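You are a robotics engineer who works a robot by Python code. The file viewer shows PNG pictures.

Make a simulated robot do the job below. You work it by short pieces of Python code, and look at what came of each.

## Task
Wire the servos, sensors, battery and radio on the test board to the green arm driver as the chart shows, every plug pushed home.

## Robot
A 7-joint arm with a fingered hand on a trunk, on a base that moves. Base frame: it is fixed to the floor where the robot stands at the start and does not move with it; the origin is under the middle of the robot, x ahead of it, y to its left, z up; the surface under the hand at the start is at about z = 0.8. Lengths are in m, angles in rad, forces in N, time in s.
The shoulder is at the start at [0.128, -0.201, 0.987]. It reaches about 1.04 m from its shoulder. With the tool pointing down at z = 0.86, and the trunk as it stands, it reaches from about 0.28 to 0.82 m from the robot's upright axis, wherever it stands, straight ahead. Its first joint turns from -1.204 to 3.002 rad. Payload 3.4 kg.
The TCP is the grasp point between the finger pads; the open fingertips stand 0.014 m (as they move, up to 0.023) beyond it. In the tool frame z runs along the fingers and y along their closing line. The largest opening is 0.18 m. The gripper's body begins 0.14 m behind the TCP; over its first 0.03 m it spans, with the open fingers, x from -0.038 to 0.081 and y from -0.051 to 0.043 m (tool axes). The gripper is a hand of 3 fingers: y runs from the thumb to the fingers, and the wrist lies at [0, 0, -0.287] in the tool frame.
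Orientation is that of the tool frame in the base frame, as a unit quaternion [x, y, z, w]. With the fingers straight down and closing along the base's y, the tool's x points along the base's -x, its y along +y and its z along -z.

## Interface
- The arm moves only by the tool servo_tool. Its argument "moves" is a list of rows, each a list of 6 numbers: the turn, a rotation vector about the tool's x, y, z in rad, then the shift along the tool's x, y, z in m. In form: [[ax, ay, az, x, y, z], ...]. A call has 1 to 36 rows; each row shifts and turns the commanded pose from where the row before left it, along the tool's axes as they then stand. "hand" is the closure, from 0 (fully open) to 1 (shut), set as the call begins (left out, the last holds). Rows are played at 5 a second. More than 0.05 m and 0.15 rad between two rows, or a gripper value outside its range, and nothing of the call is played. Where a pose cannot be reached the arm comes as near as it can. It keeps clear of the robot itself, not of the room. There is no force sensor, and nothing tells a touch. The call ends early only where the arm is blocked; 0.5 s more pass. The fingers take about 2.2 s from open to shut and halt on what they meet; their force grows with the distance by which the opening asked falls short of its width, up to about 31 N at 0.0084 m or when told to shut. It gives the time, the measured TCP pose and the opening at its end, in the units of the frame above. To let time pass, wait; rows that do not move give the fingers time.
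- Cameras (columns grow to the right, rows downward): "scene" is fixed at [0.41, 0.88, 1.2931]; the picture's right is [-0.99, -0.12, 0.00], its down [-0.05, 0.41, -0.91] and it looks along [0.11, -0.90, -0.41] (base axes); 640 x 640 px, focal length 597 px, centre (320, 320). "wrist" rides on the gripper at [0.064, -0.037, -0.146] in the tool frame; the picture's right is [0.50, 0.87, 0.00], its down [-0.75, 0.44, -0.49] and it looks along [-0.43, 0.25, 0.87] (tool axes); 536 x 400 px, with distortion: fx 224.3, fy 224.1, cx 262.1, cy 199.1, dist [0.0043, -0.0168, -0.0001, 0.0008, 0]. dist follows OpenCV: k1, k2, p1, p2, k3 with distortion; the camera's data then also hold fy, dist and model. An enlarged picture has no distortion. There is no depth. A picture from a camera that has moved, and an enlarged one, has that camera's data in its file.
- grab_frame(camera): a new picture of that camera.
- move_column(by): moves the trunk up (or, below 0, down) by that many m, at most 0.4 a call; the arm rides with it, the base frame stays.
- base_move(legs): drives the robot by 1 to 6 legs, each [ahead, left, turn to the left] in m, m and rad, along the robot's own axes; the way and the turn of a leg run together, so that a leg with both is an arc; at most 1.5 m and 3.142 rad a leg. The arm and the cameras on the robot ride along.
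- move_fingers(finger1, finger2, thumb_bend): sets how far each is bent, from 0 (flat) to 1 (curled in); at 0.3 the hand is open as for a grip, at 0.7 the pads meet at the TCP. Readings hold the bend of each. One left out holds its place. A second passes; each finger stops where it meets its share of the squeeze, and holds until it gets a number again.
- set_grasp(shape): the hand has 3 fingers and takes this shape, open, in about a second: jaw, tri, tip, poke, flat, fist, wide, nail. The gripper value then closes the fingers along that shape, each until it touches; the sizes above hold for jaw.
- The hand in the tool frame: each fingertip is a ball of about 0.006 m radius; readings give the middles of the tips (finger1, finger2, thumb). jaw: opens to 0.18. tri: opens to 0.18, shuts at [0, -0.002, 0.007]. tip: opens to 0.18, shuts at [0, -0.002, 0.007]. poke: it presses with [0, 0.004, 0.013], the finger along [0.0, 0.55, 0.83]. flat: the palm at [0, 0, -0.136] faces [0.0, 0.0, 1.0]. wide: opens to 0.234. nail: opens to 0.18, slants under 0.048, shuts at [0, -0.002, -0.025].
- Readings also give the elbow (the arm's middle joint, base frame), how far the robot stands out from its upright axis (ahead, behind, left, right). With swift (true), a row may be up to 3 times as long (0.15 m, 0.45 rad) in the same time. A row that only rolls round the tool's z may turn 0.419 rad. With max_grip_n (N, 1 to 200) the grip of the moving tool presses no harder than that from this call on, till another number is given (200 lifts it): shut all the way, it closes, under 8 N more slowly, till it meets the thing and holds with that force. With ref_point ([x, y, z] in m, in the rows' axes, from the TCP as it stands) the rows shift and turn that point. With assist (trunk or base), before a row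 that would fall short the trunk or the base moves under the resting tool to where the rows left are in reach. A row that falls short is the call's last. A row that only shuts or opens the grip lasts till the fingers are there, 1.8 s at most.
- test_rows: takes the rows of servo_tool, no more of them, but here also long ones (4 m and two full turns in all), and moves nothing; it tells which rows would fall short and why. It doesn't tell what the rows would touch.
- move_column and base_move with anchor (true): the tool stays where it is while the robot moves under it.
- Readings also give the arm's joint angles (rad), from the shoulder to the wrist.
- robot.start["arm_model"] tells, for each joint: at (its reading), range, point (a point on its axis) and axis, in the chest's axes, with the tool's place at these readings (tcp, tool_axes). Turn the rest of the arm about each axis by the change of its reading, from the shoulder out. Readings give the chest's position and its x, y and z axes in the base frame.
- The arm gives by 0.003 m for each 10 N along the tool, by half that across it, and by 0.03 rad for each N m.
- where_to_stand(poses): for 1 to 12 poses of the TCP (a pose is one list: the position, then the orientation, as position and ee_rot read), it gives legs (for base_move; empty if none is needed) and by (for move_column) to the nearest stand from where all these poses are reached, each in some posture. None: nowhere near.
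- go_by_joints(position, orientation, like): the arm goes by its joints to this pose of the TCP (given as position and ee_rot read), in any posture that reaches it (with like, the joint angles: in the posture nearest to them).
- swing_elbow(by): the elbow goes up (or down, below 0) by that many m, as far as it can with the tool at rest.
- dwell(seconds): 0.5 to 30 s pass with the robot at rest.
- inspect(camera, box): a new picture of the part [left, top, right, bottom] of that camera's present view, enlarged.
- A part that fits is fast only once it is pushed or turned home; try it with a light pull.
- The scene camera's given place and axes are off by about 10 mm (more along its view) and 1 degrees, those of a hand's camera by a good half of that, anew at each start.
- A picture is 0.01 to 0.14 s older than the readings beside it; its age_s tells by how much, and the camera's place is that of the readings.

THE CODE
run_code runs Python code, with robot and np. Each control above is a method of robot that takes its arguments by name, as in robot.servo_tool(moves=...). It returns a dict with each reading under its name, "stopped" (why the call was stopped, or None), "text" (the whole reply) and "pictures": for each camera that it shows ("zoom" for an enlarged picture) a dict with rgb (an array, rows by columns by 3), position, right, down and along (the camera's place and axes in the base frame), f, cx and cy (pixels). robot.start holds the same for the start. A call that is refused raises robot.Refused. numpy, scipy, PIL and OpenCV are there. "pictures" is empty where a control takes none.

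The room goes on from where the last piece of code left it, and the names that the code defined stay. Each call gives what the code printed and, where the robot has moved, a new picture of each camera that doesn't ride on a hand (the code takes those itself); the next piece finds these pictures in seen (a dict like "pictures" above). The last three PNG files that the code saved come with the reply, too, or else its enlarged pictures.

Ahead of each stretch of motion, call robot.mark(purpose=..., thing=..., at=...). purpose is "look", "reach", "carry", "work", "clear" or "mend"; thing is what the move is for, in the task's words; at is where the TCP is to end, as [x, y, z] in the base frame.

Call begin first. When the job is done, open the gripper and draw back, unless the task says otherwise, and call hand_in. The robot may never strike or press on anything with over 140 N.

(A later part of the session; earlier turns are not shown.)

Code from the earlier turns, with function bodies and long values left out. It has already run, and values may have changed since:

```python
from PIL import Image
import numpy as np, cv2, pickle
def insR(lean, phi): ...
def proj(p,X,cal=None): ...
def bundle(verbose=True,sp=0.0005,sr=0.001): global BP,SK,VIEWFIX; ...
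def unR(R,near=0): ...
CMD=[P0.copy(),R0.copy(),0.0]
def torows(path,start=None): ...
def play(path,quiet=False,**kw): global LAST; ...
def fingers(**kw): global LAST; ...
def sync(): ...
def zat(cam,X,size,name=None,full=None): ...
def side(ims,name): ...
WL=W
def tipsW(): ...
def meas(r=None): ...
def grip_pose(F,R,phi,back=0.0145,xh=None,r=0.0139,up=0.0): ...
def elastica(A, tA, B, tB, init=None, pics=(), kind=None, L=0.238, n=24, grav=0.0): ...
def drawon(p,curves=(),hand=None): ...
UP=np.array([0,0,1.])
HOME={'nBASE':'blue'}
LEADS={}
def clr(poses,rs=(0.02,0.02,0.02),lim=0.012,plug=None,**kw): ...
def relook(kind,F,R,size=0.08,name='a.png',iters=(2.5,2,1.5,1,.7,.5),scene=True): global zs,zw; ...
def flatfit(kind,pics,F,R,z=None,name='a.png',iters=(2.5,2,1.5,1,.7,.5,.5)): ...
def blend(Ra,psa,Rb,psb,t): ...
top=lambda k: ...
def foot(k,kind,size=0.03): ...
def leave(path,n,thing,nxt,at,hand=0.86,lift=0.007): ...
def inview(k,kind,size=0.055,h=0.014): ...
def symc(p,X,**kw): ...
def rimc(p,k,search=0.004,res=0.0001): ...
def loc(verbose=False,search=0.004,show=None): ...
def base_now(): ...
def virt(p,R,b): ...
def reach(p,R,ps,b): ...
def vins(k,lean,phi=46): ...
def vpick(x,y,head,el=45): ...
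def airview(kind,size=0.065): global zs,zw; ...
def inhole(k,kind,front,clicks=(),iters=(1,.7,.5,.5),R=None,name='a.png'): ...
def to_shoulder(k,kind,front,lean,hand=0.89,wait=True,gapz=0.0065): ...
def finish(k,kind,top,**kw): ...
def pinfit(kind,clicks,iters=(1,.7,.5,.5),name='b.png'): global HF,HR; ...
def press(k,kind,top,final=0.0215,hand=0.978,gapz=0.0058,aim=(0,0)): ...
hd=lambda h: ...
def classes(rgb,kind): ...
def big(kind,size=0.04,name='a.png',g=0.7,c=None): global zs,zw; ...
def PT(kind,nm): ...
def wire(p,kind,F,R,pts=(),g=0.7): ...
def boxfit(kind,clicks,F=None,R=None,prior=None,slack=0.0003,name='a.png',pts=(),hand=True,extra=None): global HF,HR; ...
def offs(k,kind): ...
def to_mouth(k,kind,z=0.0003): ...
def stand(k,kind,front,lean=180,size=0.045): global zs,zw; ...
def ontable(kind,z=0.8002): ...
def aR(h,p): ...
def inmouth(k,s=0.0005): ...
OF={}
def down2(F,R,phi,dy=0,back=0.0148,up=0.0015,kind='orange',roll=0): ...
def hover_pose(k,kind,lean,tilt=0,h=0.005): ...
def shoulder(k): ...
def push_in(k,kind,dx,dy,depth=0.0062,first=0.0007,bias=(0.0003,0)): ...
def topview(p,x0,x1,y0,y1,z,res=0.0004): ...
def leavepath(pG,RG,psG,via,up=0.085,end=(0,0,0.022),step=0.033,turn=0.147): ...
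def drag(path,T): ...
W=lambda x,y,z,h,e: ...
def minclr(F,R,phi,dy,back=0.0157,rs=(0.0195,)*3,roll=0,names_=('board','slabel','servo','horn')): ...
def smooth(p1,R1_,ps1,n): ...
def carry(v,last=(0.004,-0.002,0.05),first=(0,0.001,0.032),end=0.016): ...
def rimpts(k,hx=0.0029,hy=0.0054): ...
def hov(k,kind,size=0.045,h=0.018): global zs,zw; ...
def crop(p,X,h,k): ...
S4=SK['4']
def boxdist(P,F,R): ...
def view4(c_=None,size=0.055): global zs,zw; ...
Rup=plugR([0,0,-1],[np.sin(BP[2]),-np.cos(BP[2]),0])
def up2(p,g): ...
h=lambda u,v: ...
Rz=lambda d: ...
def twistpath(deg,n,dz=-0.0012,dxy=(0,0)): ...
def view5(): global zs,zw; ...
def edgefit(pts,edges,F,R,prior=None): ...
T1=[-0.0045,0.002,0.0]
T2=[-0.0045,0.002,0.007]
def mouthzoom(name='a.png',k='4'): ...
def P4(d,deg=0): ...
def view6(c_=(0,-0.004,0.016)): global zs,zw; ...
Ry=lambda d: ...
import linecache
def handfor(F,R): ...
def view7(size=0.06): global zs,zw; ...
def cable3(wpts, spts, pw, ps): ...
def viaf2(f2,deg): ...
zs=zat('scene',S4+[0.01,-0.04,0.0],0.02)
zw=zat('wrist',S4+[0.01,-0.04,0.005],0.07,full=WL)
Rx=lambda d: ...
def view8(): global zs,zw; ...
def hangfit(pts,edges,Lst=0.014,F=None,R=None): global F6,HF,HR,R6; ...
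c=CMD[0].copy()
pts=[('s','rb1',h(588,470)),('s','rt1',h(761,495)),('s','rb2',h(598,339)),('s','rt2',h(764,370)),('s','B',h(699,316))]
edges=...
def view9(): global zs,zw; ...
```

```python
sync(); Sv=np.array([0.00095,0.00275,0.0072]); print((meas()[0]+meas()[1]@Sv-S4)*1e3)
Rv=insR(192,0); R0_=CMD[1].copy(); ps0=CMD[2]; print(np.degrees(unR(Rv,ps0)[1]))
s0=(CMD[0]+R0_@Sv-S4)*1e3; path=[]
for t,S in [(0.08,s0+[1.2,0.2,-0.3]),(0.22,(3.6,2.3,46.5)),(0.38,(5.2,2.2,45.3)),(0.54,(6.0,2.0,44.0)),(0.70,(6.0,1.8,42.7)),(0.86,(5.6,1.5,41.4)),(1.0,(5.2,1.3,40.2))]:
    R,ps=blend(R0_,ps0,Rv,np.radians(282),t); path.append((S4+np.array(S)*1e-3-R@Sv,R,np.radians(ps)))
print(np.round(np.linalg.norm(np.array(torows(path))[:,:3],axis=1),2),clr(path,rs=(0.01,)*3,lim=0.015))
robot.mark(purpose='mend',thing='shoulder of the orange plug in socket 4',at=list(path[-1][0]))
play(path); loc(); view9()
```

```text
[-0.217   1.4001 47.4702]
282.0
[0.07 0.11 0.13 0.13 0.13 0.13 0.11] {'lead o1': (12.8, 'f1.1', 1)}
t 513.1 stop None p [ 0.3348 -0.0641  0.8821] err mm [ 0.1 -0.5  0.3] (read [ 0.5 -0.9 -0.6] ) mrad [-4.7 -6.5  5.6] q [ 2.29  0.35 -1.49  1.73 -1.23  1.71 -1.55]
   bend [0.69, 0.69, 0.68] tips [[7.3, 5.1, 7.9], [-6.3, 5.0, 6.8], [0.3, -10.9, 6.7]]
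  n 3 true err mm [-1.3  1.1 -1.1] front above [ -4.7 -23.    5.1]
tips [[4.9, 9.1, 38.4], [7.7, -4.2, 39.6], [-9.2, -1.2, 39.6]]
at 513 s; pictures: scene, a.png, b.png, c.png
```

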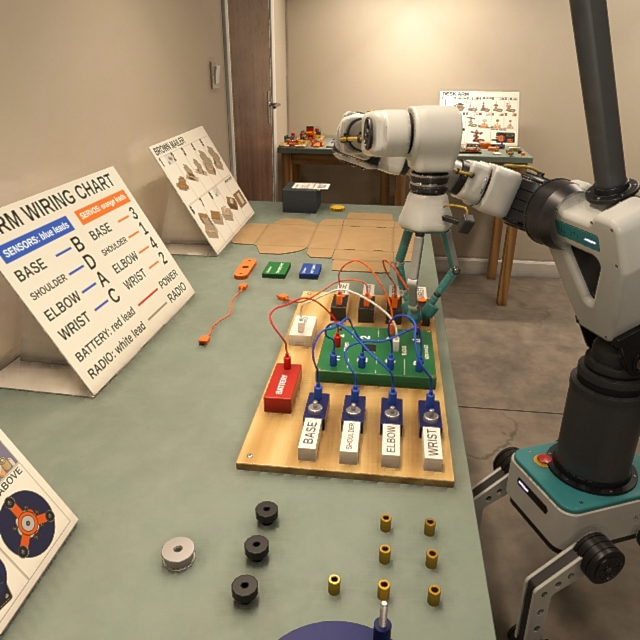

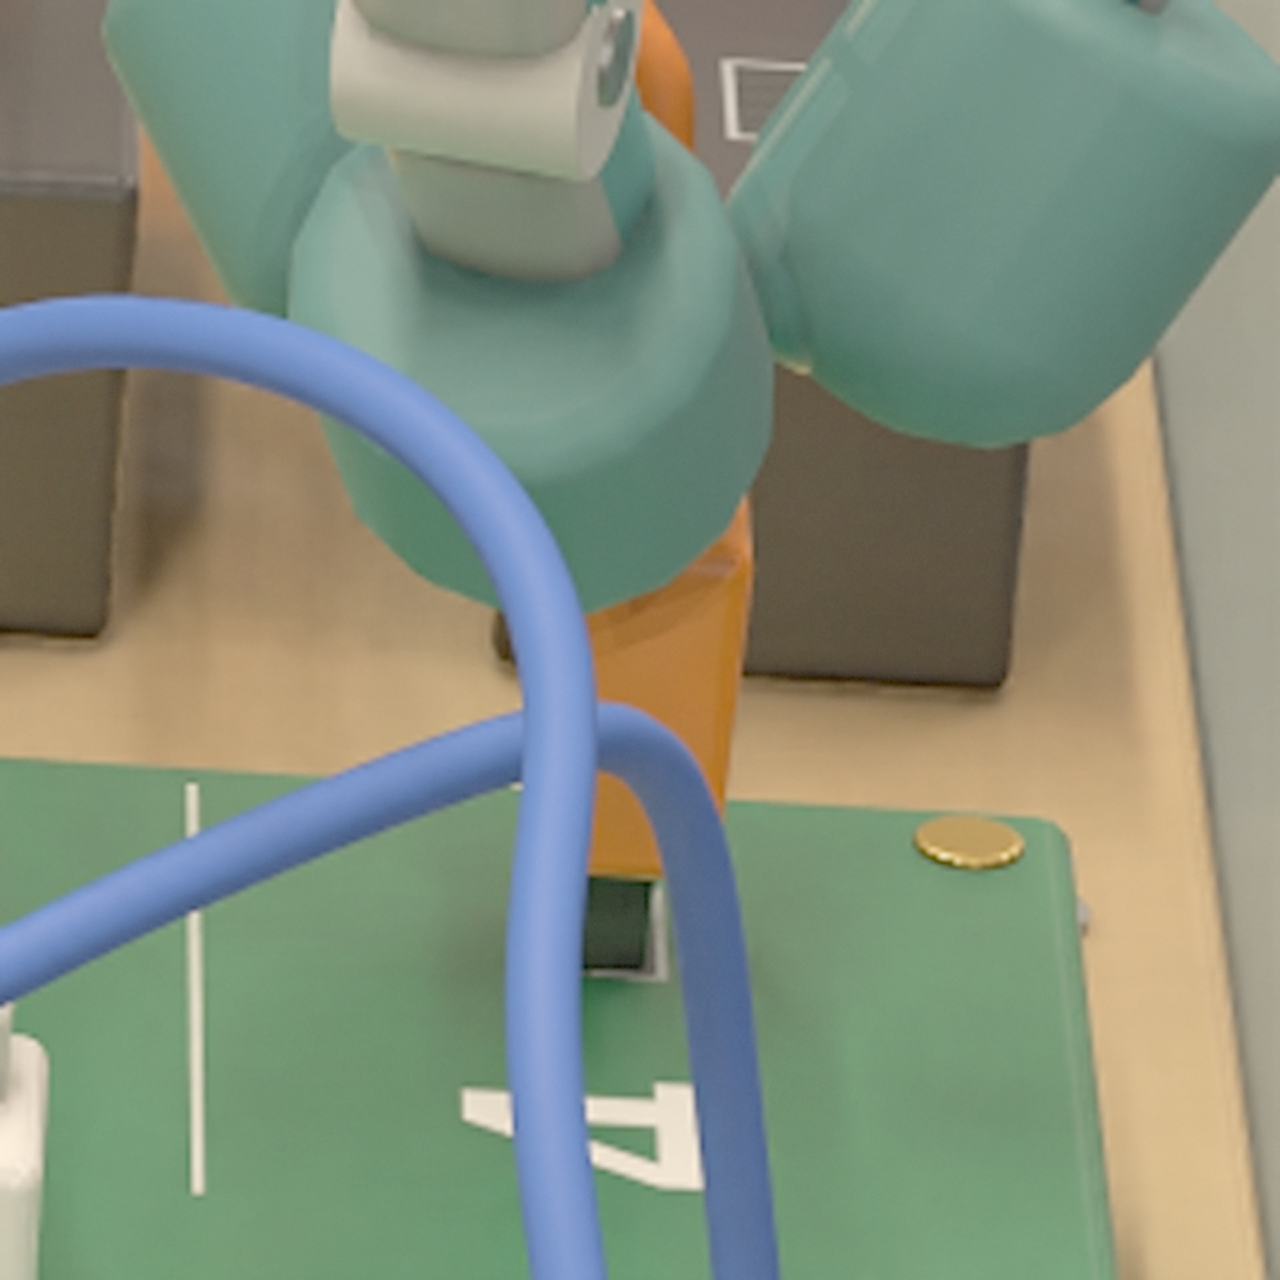

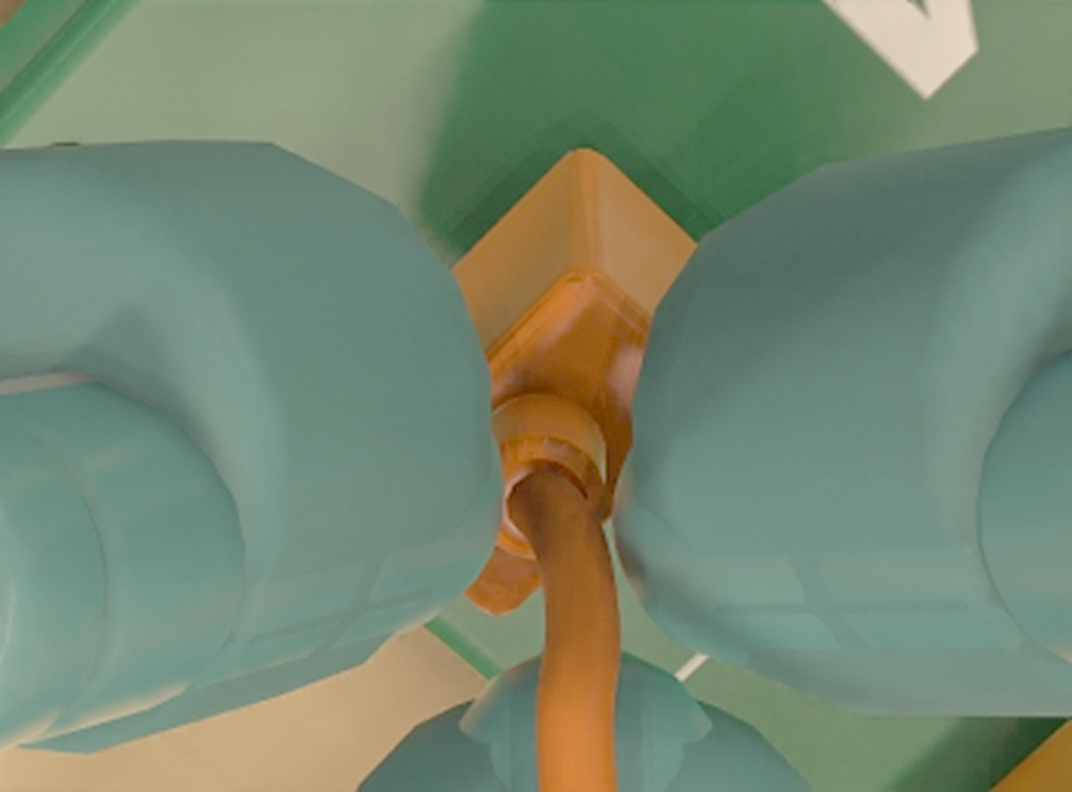

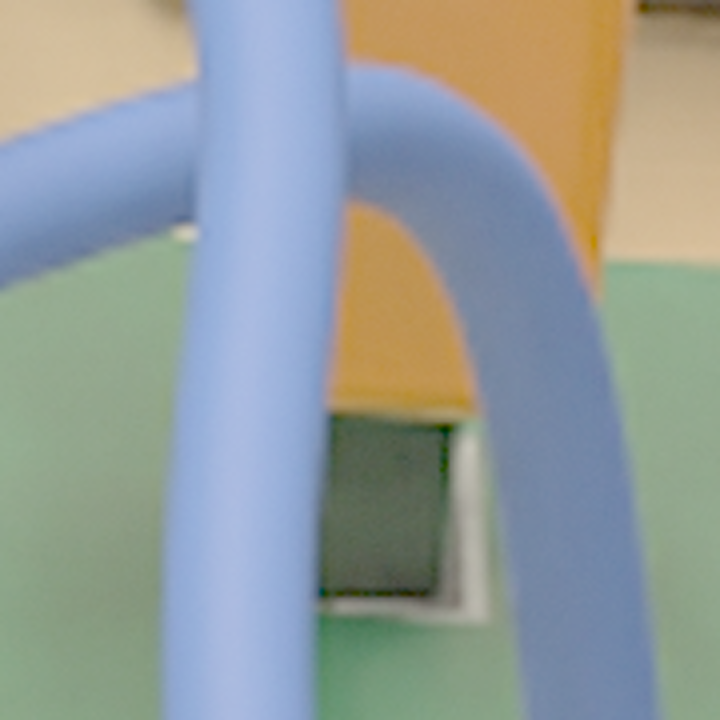

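```python
F6,R6=edgefit([('w','ft1',h(583,150)),('w','rt1',h(583,277)),('w','rb2',h(500,614)),('w','B',h(549,503)),('s','rt1',h(750,562))],[('w','ft1','ft2',h(455,268)),('w','ft1','fb1',h(697,243)),('s','ft1','fb1',h(620,878)),('s','ft1','rt1',h(726,810)),('s',T1,T2,h(651,890)),('s',T1,T2,h(646,960))],S4+[0,0,0.0065],Rup)
sh=shoulder('4'); print('in plug',np.round((tipsW()-F6)@R6*1e3,1).tolist()); print('top leans',np.round(-np.degrees(np.arcsin(R6[:2,2])),1),'twist',round(np.degrees(np.arctan2(-R6[1,0],-R6[0,0]))-90-np.degrees(BP[2]),1),'tongue',(F6+R6[:,2]*0.007-S4)*1e3)
```

```text
res [-0.1 -0.2  0.1 -0.2  0.   0.3 -0.4 -0.2 -0.2 -0.   0.6 -0.1  0.   0.5  0.4  0.3]
front [-0.2358  0.5683  6.9687] shoulder [-0.7924  1.0138 26.956 ] tips [[4.9, 9.1, 38.4], [7.7, -4.2, 39.6], [-9.2, -1.2, 39.6]] tcp [ 1.447   0.9131 46.3269]
in plug [[-7.7, -6.1, -31.5], [5.6, -8.7, -32.2], [2.3, 8.1, -32.8]]
top leans [-1.6  1.3] twist 2.4 tongue [-0.0409  0.4123 -0.0269]
at 513 s; pictures: a.png
```

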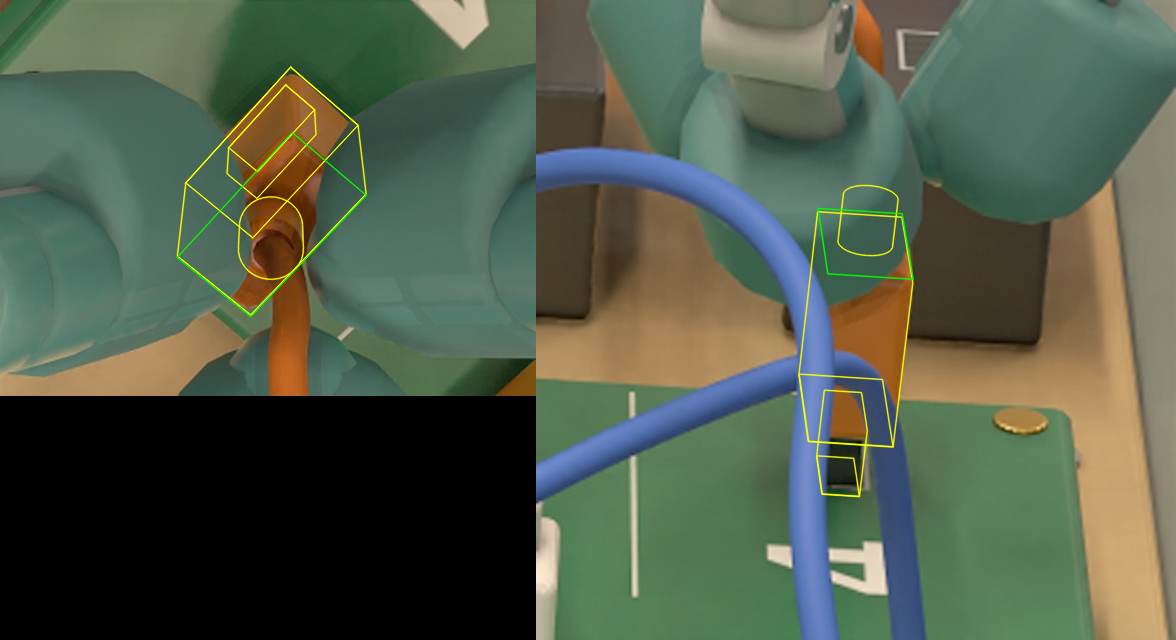

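```python
sync(); R_=CMD[1].copy(); ps_=CMD[2]; d=268.6-np.degrees(ps_); print(d)
Rv=insR(178.6,0)
path=[P4((1.4,0.5,44.8),d*0.5),(S4+[0.0013,0.0001,0.043],Rv,np.radians(268.6))]+[(S4+[0.0012,-0.0001,z],Rv,np.radians(268.6)) for z in (0.041,0.039,0.037,0.035)]
robot.mark(purpose='work',thing='orange plug in socket 4',at=list(S4+[0.001,0,0.032]))
play(path); loc(); view9()
```

```text
-13.816587513340608
t 514.9 stop None p [ 0.3325 -0.0644  0.8713] err mm [-0.7 -0.9  1.9] (read [0.4 0.7 3.3] ) mrad [ 8.4 -1.1 -4.2] q [ 2.29  0.36 -1.51  1.75 -1.23  1.68 -1.3 ]
   bend [0.69, 0.69, 0.68] tips [[8.9, 3.5, 7.1], [-6.3, 5.0, 6.8], [0.3, -10.9, 6.7]]
  n 2 true err mm [-0.3  0.5  2.3] front above [-10.9 -20.7  -4.2]
tips [[4.7, 9.3, 30.3], [5.8, -6.0, 30.5], [-10.0, 1.1, 30.6]]
at 515 s; pictures: scene, a.png, b.png, c.png
```

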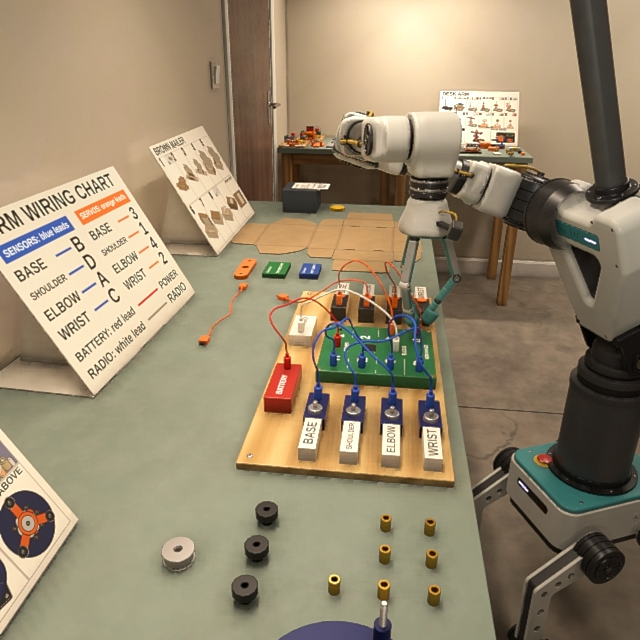

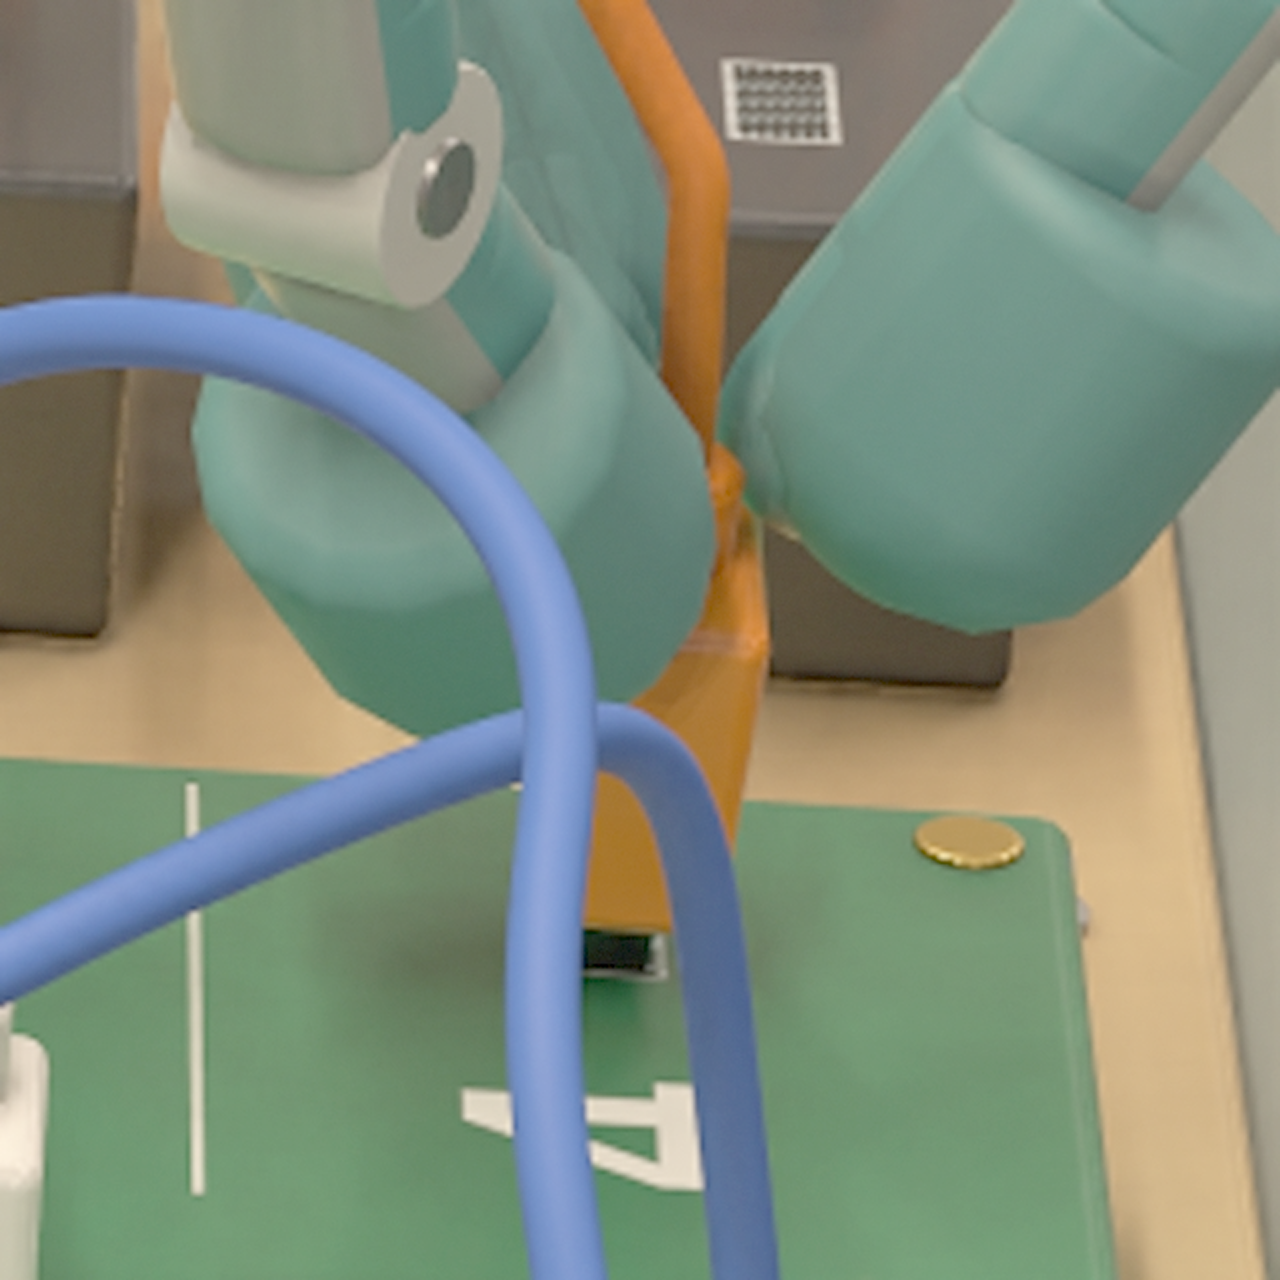

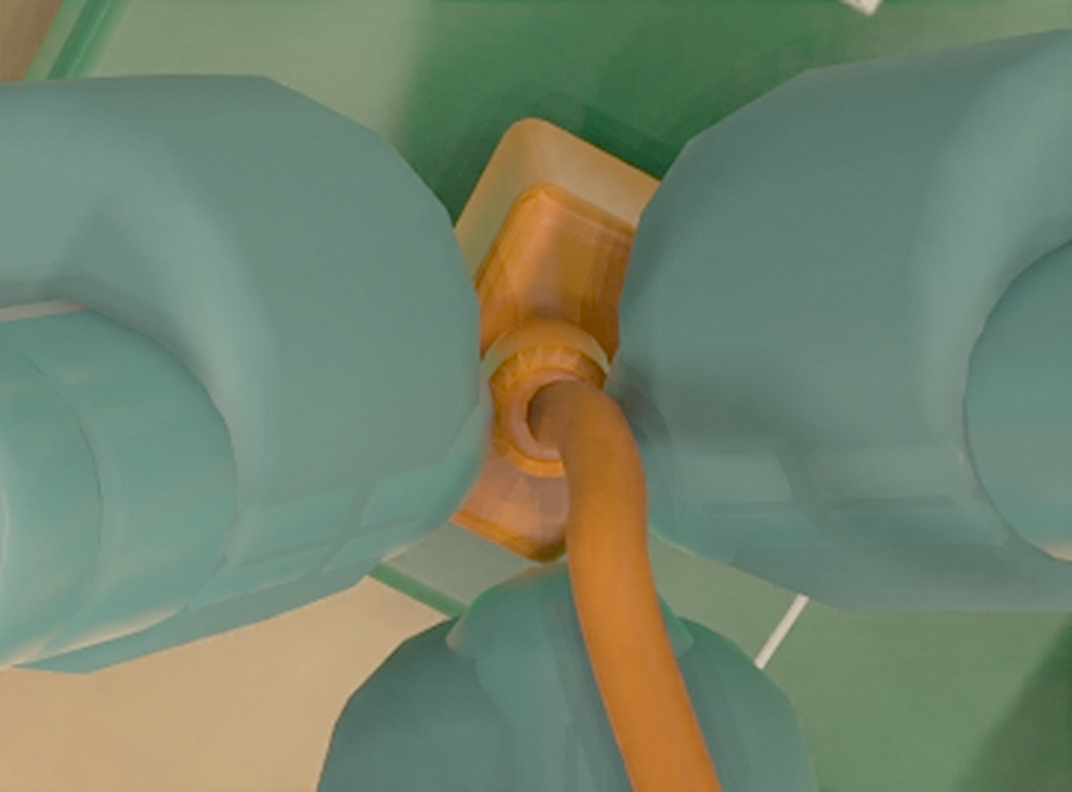

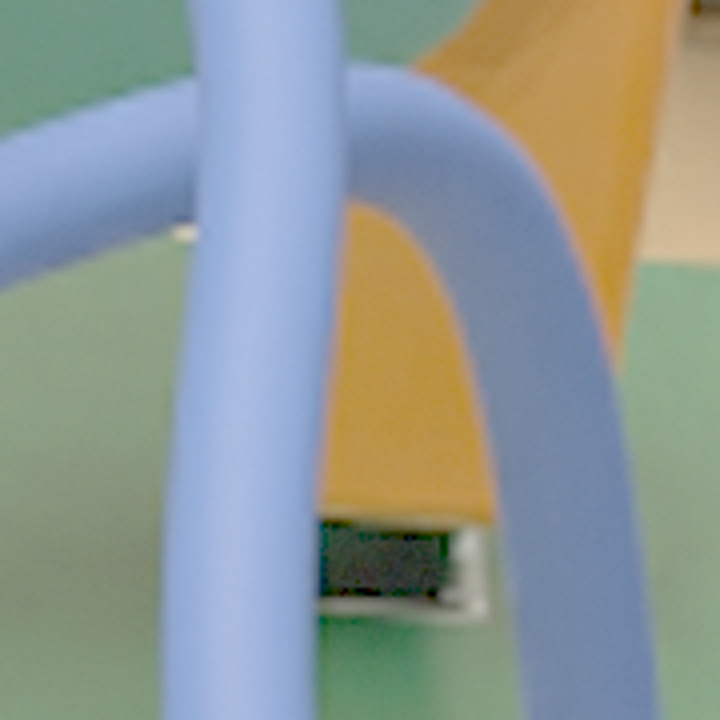

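```python
play([(S4+np.array(d)*1e-3,Rv,np.radians(268.6)) for d in [(1.0,-0.4,32.5),(0.8,-0.7,29),(0.8,-0.8,25.5),(0.8,-0.8,22.5)]]); HOME['4']='orange'; loc(); print('tcp over socket',np.round((meas()[0]-S4)*1e3,1)); view9(); Image.fromarray(foot('4','orange')).save('c.png')
```

```text
t 516.3 stop None p [ 0.3343 -0.0649  0.8656] err mm [ 1.5 -0.7  8.7] (read [ 0.4 -1.7 10.7] ) mrad [ 8.7 -4.4 -6.8] q [ 2.28  0.36 -1.52  1.76 -1.24  1.67 -1.3 ]
   bend [0.7, 0.7, 0.68] tips [[6.1, 3.7, 6.2], [-5.5, 4.8, 7.4], [0.0, -10.2, 6.5]]
  n 2 true err mm [ 1.  -0.9  8.8] front above [-10.  -22.8 -10.2]
tcp over socket [ 1.8 -1.7 31.3]
tips [[5.7, 4.3, 25.2], [6.4, -7.3, 23.9], [-8.4, -1.3, 24.8]]
at 516 s; pictures: scene, a.png, b.png, c.png
```

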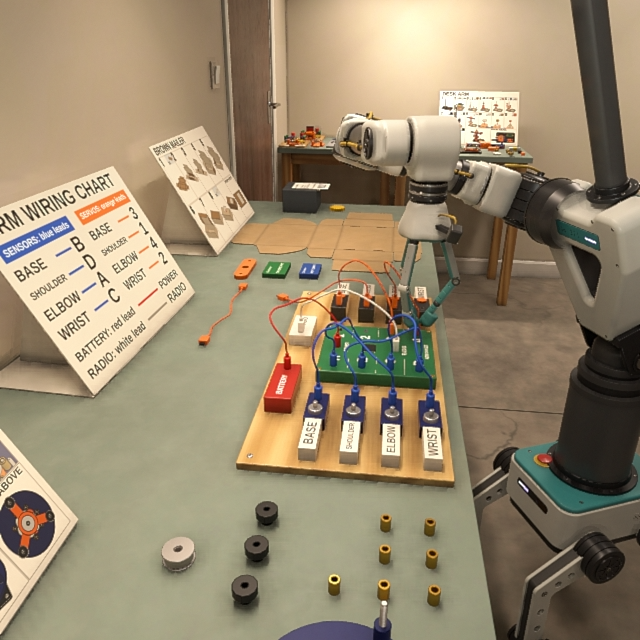

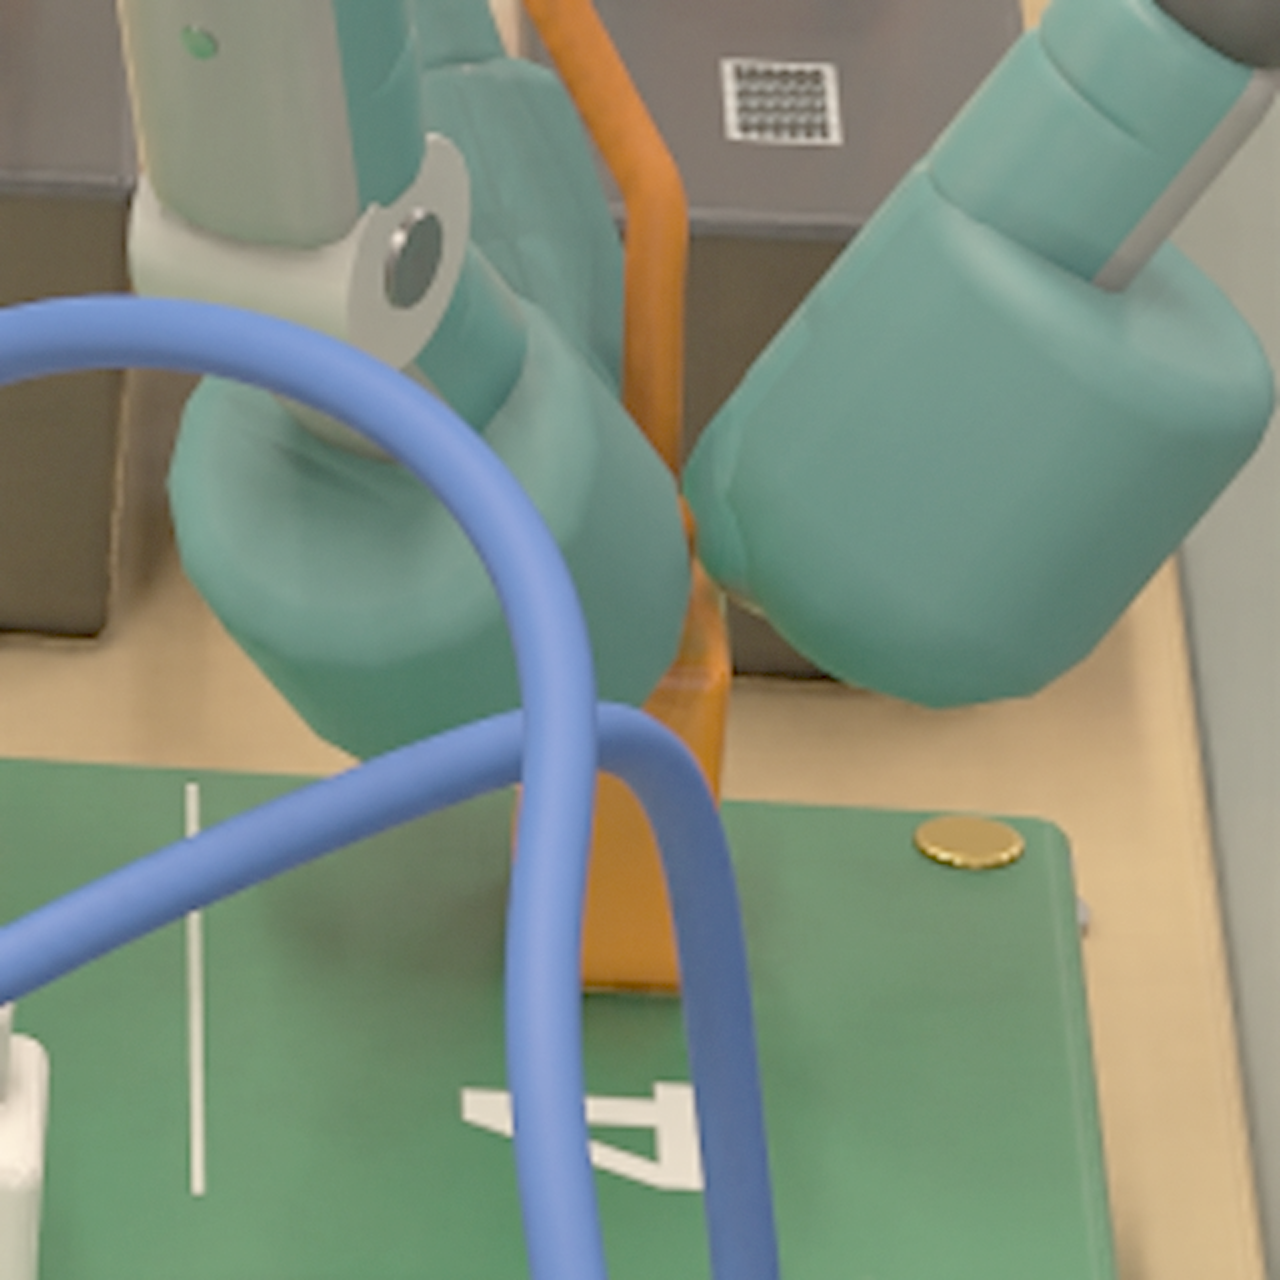

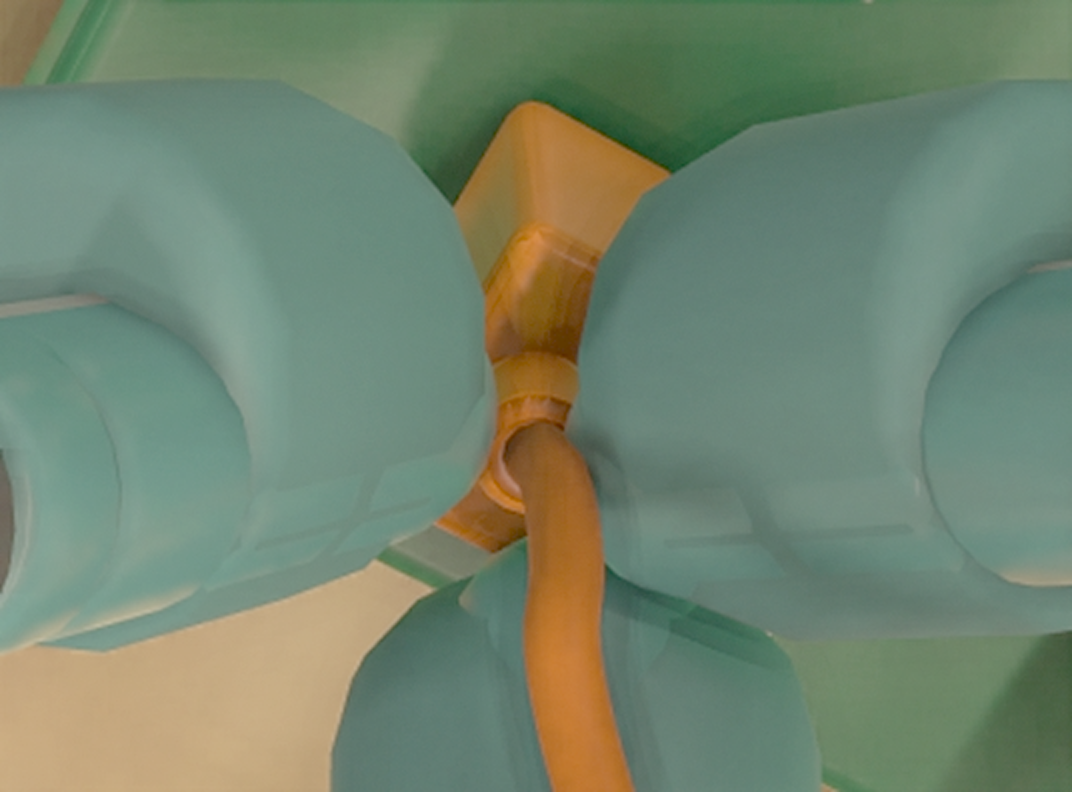

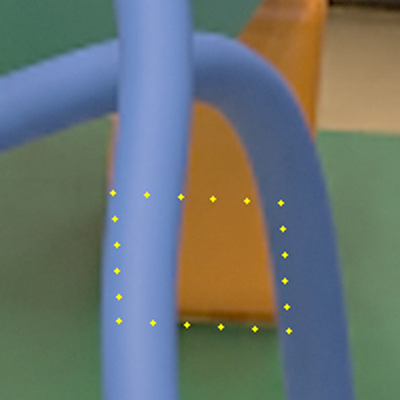

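```python
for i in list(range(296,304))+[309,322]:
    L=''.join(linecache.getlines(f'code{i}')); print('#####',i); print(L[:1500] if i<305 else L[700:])
ps3=zat('scene',np.array([0.55,-0.2,0.82]),0.45); Image.fromarray(up2(ps3,0.8)).save('a.png')
```

```text
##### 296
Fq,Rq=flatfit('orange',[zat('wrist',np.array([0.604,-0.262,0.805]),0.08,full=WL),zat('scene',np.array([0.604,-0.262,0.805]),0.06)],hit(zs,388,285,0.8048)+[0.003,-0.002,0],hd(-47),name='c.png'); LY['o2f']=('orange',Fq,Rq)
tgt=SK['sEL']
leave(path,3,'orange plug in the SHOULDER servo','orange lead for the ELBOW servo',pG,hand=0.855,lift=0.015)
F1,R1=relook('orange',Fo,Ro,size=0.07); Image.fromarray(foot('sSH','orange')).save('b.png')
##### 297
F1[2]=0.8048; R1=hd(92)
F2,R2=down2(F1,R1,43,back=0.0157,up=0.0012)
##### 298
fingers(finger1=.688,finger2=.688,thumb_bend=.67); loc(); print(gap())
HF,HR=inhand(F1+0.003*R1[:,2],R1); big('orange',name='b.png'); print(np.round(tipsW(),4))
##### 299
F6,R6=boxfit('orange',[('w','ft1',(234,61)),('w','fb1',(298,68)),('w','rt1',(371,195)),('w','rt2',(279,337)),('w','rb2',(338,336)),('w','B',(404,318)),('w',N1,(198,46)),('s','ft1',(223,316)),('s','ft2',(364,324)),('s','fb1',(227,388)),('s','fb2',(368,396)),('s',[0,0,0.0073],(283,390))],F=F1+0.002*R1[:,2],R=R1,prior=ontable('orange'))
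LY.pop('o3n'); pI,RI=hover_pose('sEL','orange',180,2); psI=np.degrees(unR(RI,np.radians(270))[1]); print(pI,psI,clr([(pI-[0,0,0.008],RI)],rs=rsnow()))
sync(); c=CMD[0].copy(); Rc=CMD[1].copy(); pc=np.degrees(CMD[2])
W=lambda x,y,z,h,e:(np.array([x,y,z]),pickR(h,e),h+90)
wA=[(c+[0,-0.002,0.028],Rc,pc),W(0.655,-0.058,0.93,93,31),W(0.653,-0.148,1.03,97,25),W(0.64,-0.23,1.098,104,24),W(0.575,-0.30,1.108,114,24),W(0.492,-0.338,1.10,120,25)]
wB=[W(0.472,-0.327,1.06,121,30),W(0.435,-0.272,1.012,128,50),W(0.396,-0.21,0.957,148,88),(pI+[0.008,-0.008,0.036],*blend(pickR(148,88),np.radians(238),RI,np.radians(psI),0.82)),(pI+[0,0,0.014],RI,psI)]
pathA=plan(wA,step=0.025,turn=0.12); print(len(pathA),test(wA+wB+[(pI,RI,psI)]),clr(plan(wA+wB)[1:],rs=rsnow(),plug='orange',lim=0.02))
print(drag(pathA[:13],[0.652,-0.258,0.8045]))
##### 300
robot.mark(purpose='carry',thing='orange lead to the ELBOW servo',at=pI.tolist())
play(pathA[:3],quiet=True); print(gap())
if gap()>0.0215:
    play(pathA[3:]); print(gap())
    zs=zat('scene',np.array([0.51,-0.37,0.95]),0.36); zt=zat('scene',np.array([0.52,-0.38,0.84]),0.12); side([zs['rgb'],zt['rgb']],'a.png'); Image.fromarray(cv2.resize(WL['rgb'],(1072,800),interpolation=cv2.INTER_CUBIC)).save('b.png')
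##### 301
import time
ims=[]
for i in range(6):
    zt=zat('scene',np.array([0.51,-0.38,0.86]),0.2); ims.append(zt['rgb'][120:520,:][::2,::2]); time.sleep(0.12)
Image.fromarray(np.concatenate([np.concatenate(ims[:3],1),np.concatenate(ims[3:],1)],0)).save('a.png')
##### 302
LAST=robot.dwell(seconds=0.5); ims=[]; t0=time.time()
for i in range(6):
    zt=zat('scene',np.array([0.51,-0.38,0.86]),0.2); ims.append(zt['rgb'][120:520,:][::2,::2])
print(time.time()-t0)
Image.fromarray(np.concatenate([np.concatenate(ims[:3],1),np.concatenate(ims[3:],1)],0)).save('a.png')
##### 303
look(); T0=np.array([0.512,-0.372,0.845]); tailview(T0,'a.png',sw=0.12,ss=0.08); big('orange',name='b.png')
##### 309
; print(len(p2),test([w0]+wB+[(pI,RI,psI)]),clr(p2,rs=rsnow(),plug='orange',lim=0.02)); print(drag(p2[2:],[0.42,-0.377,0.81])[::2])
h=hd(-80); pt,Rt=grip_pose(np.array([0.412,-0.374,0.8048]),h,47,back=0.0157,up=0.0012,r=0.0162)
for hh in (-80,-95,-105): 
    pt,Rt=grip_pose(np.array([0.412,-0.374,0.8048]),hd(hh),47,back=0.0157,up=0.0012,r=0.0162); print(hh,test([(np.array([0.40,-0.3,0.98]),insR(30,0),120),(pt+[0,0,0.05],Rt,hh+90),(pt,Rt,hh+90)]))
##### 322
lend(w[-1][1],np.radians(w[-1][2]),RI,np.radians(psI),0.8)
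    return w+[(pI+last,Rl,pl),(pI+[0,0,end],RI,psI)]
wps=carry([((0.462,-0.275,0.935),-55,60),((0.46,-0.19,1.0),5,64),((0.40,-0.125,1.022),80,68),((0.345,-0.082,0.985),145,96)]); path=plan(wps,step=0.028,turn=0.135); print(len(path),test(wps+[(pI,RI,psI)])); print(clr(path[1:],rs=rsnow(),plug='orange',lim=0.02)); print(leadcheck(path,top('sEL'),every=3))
at 516 s; pictures: a.png
```

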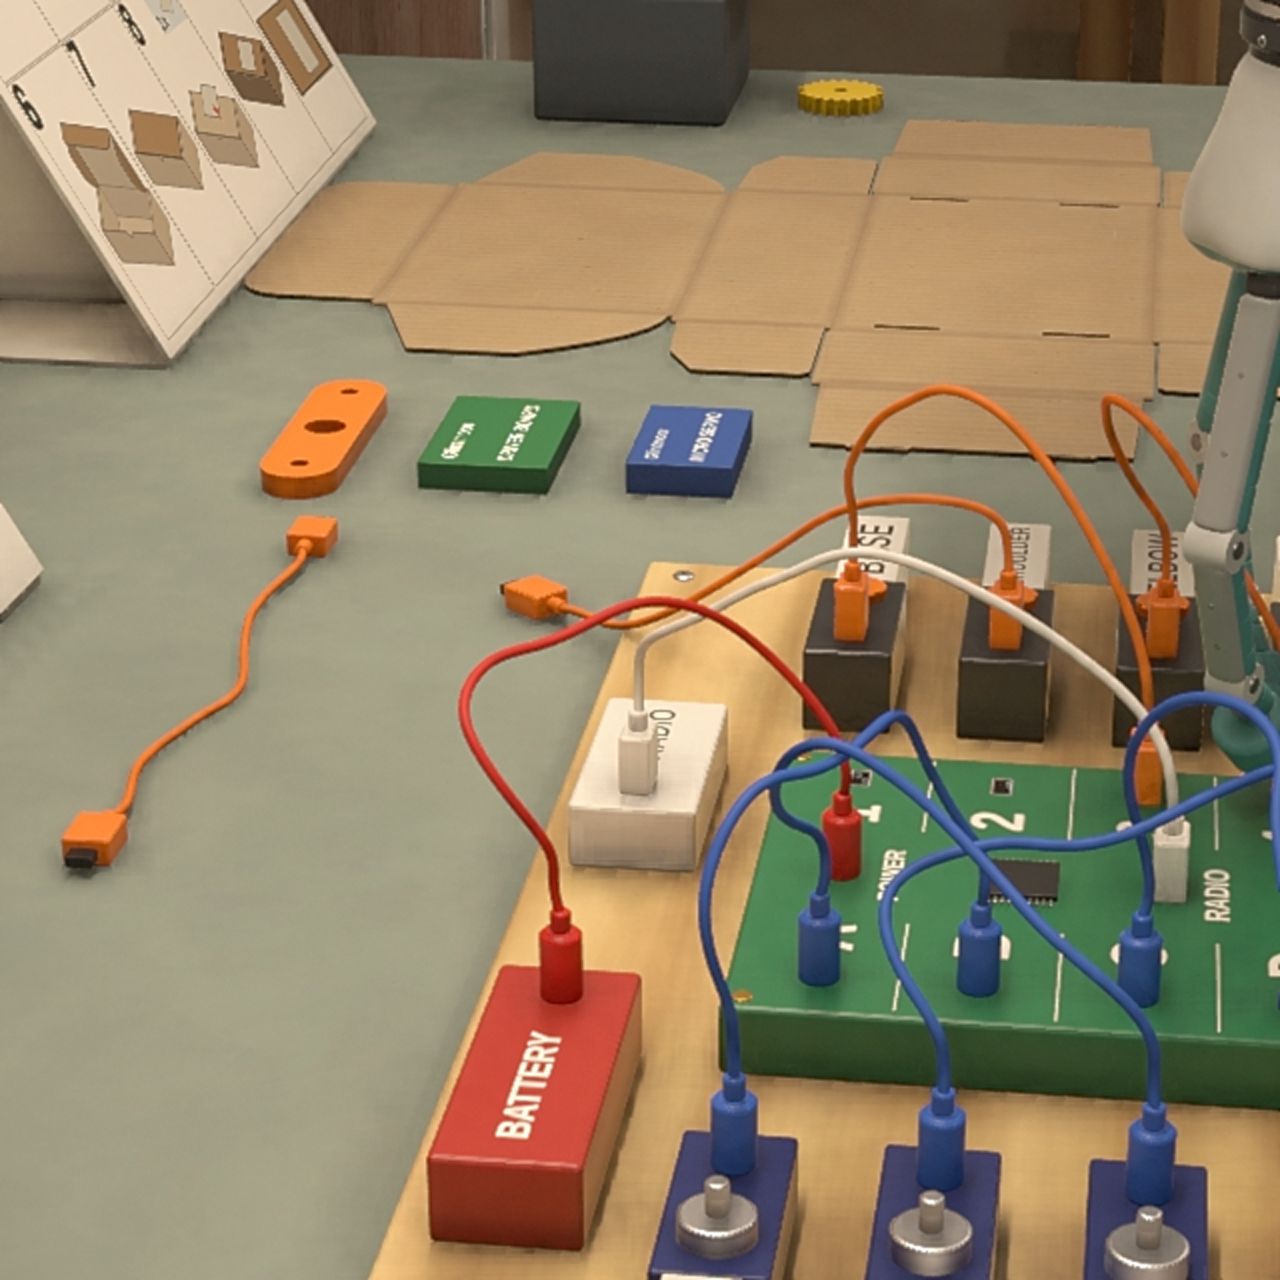

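```python
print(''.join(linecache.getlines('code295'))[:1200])
zs2=zat('scene',np.array([0.37,-0.11,0.9]),0.17)
X=elastica(top('sEL'),UP,top('4'),UP,init=[S4+[0.052,-0.088,0.09],S4+[0.05,-0.05,0.115],S4+[0.022,-0.015,0.08]],pics=[WL,zs2],kind='orange'); LEADS['o3']=X; side([drawon(WL,[X]),drawon(zs2,[X])],'a.png'); print(np.round((X[::3]-S4)*1e3))
Fo,Ro=flatfit('orange',[zat('scene',OF['o4n'][0],0.06)],*OF['o4n'],name='b.png')
Fo,Ro=OF['o4n']; pG,RG=grip_pose(Fo,Ro,43,back=0.0157,up=0.0012,r=0.0162); psG=np.degrees(unR(RG,np.radians(180))[1]); print(pG,psG)
CMD[1]=Rv.copy()
path=leavepath(pG,RG,psG,[((0.43,-0.07,0.995),0.3),((0.58,-0.07,0.985),0.68),((0.695,-0.072,0.89),0.96)],up=0.075,end=(0,0,0.024))
```

```text
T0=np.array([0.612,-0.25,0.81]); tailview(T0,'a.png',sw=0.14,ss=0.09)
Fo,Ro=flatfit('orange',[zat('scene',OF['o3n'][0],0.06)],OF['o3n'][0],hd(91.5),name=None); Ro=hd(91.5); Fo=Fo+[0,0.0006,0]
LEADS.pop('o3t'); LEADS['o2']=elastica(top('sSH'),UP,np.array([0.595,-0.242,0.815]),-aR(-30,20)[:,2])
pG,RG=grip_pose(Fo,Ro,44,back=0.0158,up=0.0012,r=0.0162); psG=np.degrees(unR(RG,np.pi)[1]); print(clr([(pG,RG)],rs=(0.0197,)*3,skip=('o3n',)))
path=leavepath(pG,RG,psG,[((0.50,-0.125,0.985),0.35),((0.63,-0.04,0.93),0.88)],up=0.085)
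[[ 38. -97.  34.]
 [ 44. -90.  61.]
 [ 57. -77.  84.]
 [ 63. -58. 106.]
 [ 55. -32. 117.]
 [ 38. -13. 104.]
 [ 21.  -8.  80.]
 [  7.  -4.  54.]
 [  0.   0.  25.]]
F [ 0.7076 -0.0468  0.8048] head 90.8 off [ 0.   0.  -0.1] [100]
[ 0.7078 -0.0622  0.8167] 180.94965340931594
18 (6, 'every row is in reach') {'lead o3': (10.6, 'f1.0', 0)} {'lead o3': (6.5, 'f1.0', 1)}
at 516 s; pictures: scene, a.png, b.png
```

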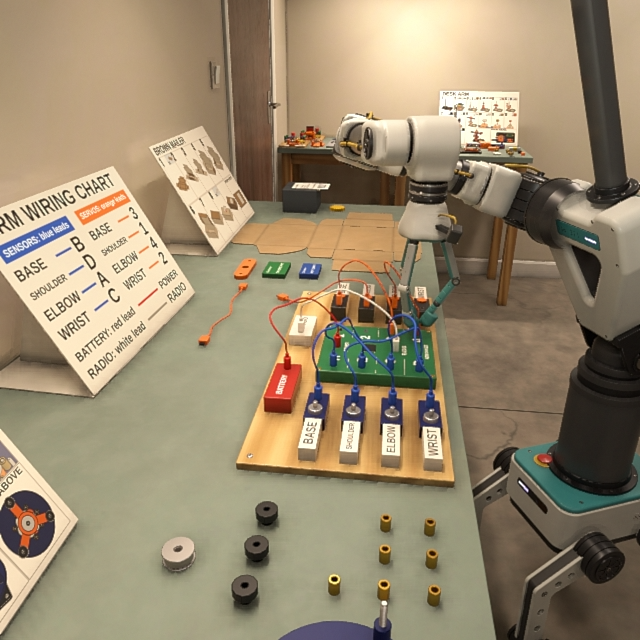

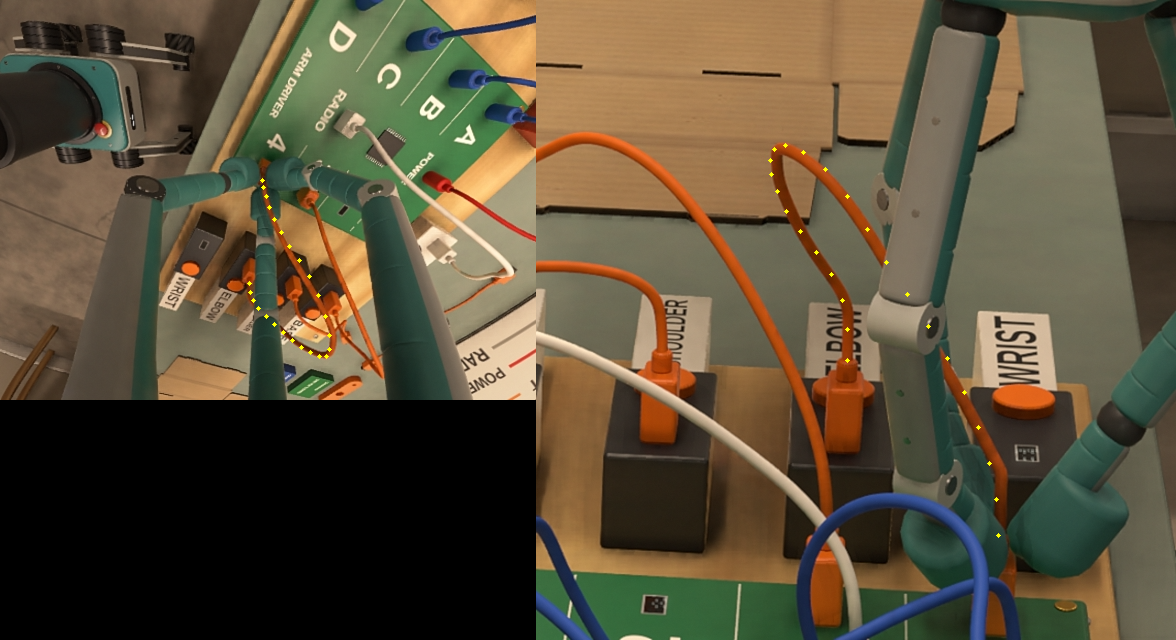

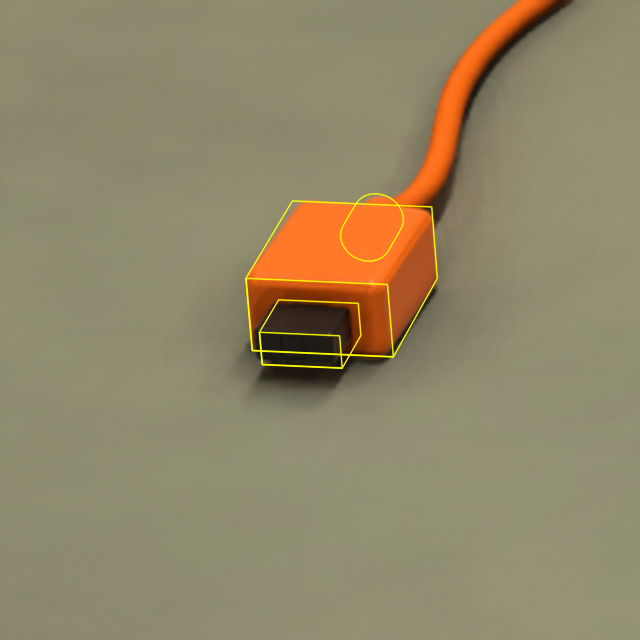

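```python
path=leavepath(pG,RG,psG,[((0.385,-0.066,0.997),0.17),((0.47,-0.068,1.0),0.42),((0.60,-0.07,0.97),0.73),((0.695,-0.072,0.885),0.96)],up=0.088,end=(0,0,0.024))
dn=[(a[0]+(b[0]-a[0])*t,a[1]) for a,b in zip(path,path[1:]) for t in (0,.25,.5,.75)]; d=clr(dn[8:],rs=(0.0205,)*3,lim=0.02); print(d)
if min([v[0] for v in d.values()]+[20])>5:
    tgt=SK['sWR']
    leave(path,3,'orange plug in socket 4','orange lead for the WRIST servo',pG,hand=0.855,lift=0.015)
    F1,R1=relook('orange',Fo,Ro,size=0.07); Image.fromarray(foot('4','orange')).save('b.png')
```

```text
19 (6, 'every row is in reach') {} {'lead o3': (6.3, 'f1.0', 1)}
{'lead o3': (17.7, 'f1.0', 0), 'o4n': (18.0, 'f1.0', 63)}
t 521.5 stop None p [ 0.7077 -0.0645  0.84  ] err mm [-0.1 -2.3 -0.7] (read [-0.  -2.7 -1.3] ) mrad [ 1.8  8.2 -3.4] q [ 1.9   0.71 -1.42  1.06 -1.01  1.13 -0.97]
   bend [0.64, 0.64, 0.64] tips [[16.6, 9.9, 7.2], [-17.5, 10.8, 7.1], [-0.7, -20.4, 6.5]]
  n 2 true err mm [ 0.2 -2.1 -1. ] front above [367.8 132.5 -22.4]
F [ 0.7083 -0.0458  0.8038] moved [ 0.7  1.  -1. ] head 89.8 pitch down 3.8 x [-0.9967  0.0089  0.081 ] off [-0.6 -0.5  0.4] [77, 102]
at 521 s; pictures: scene, a.png, b.png
```

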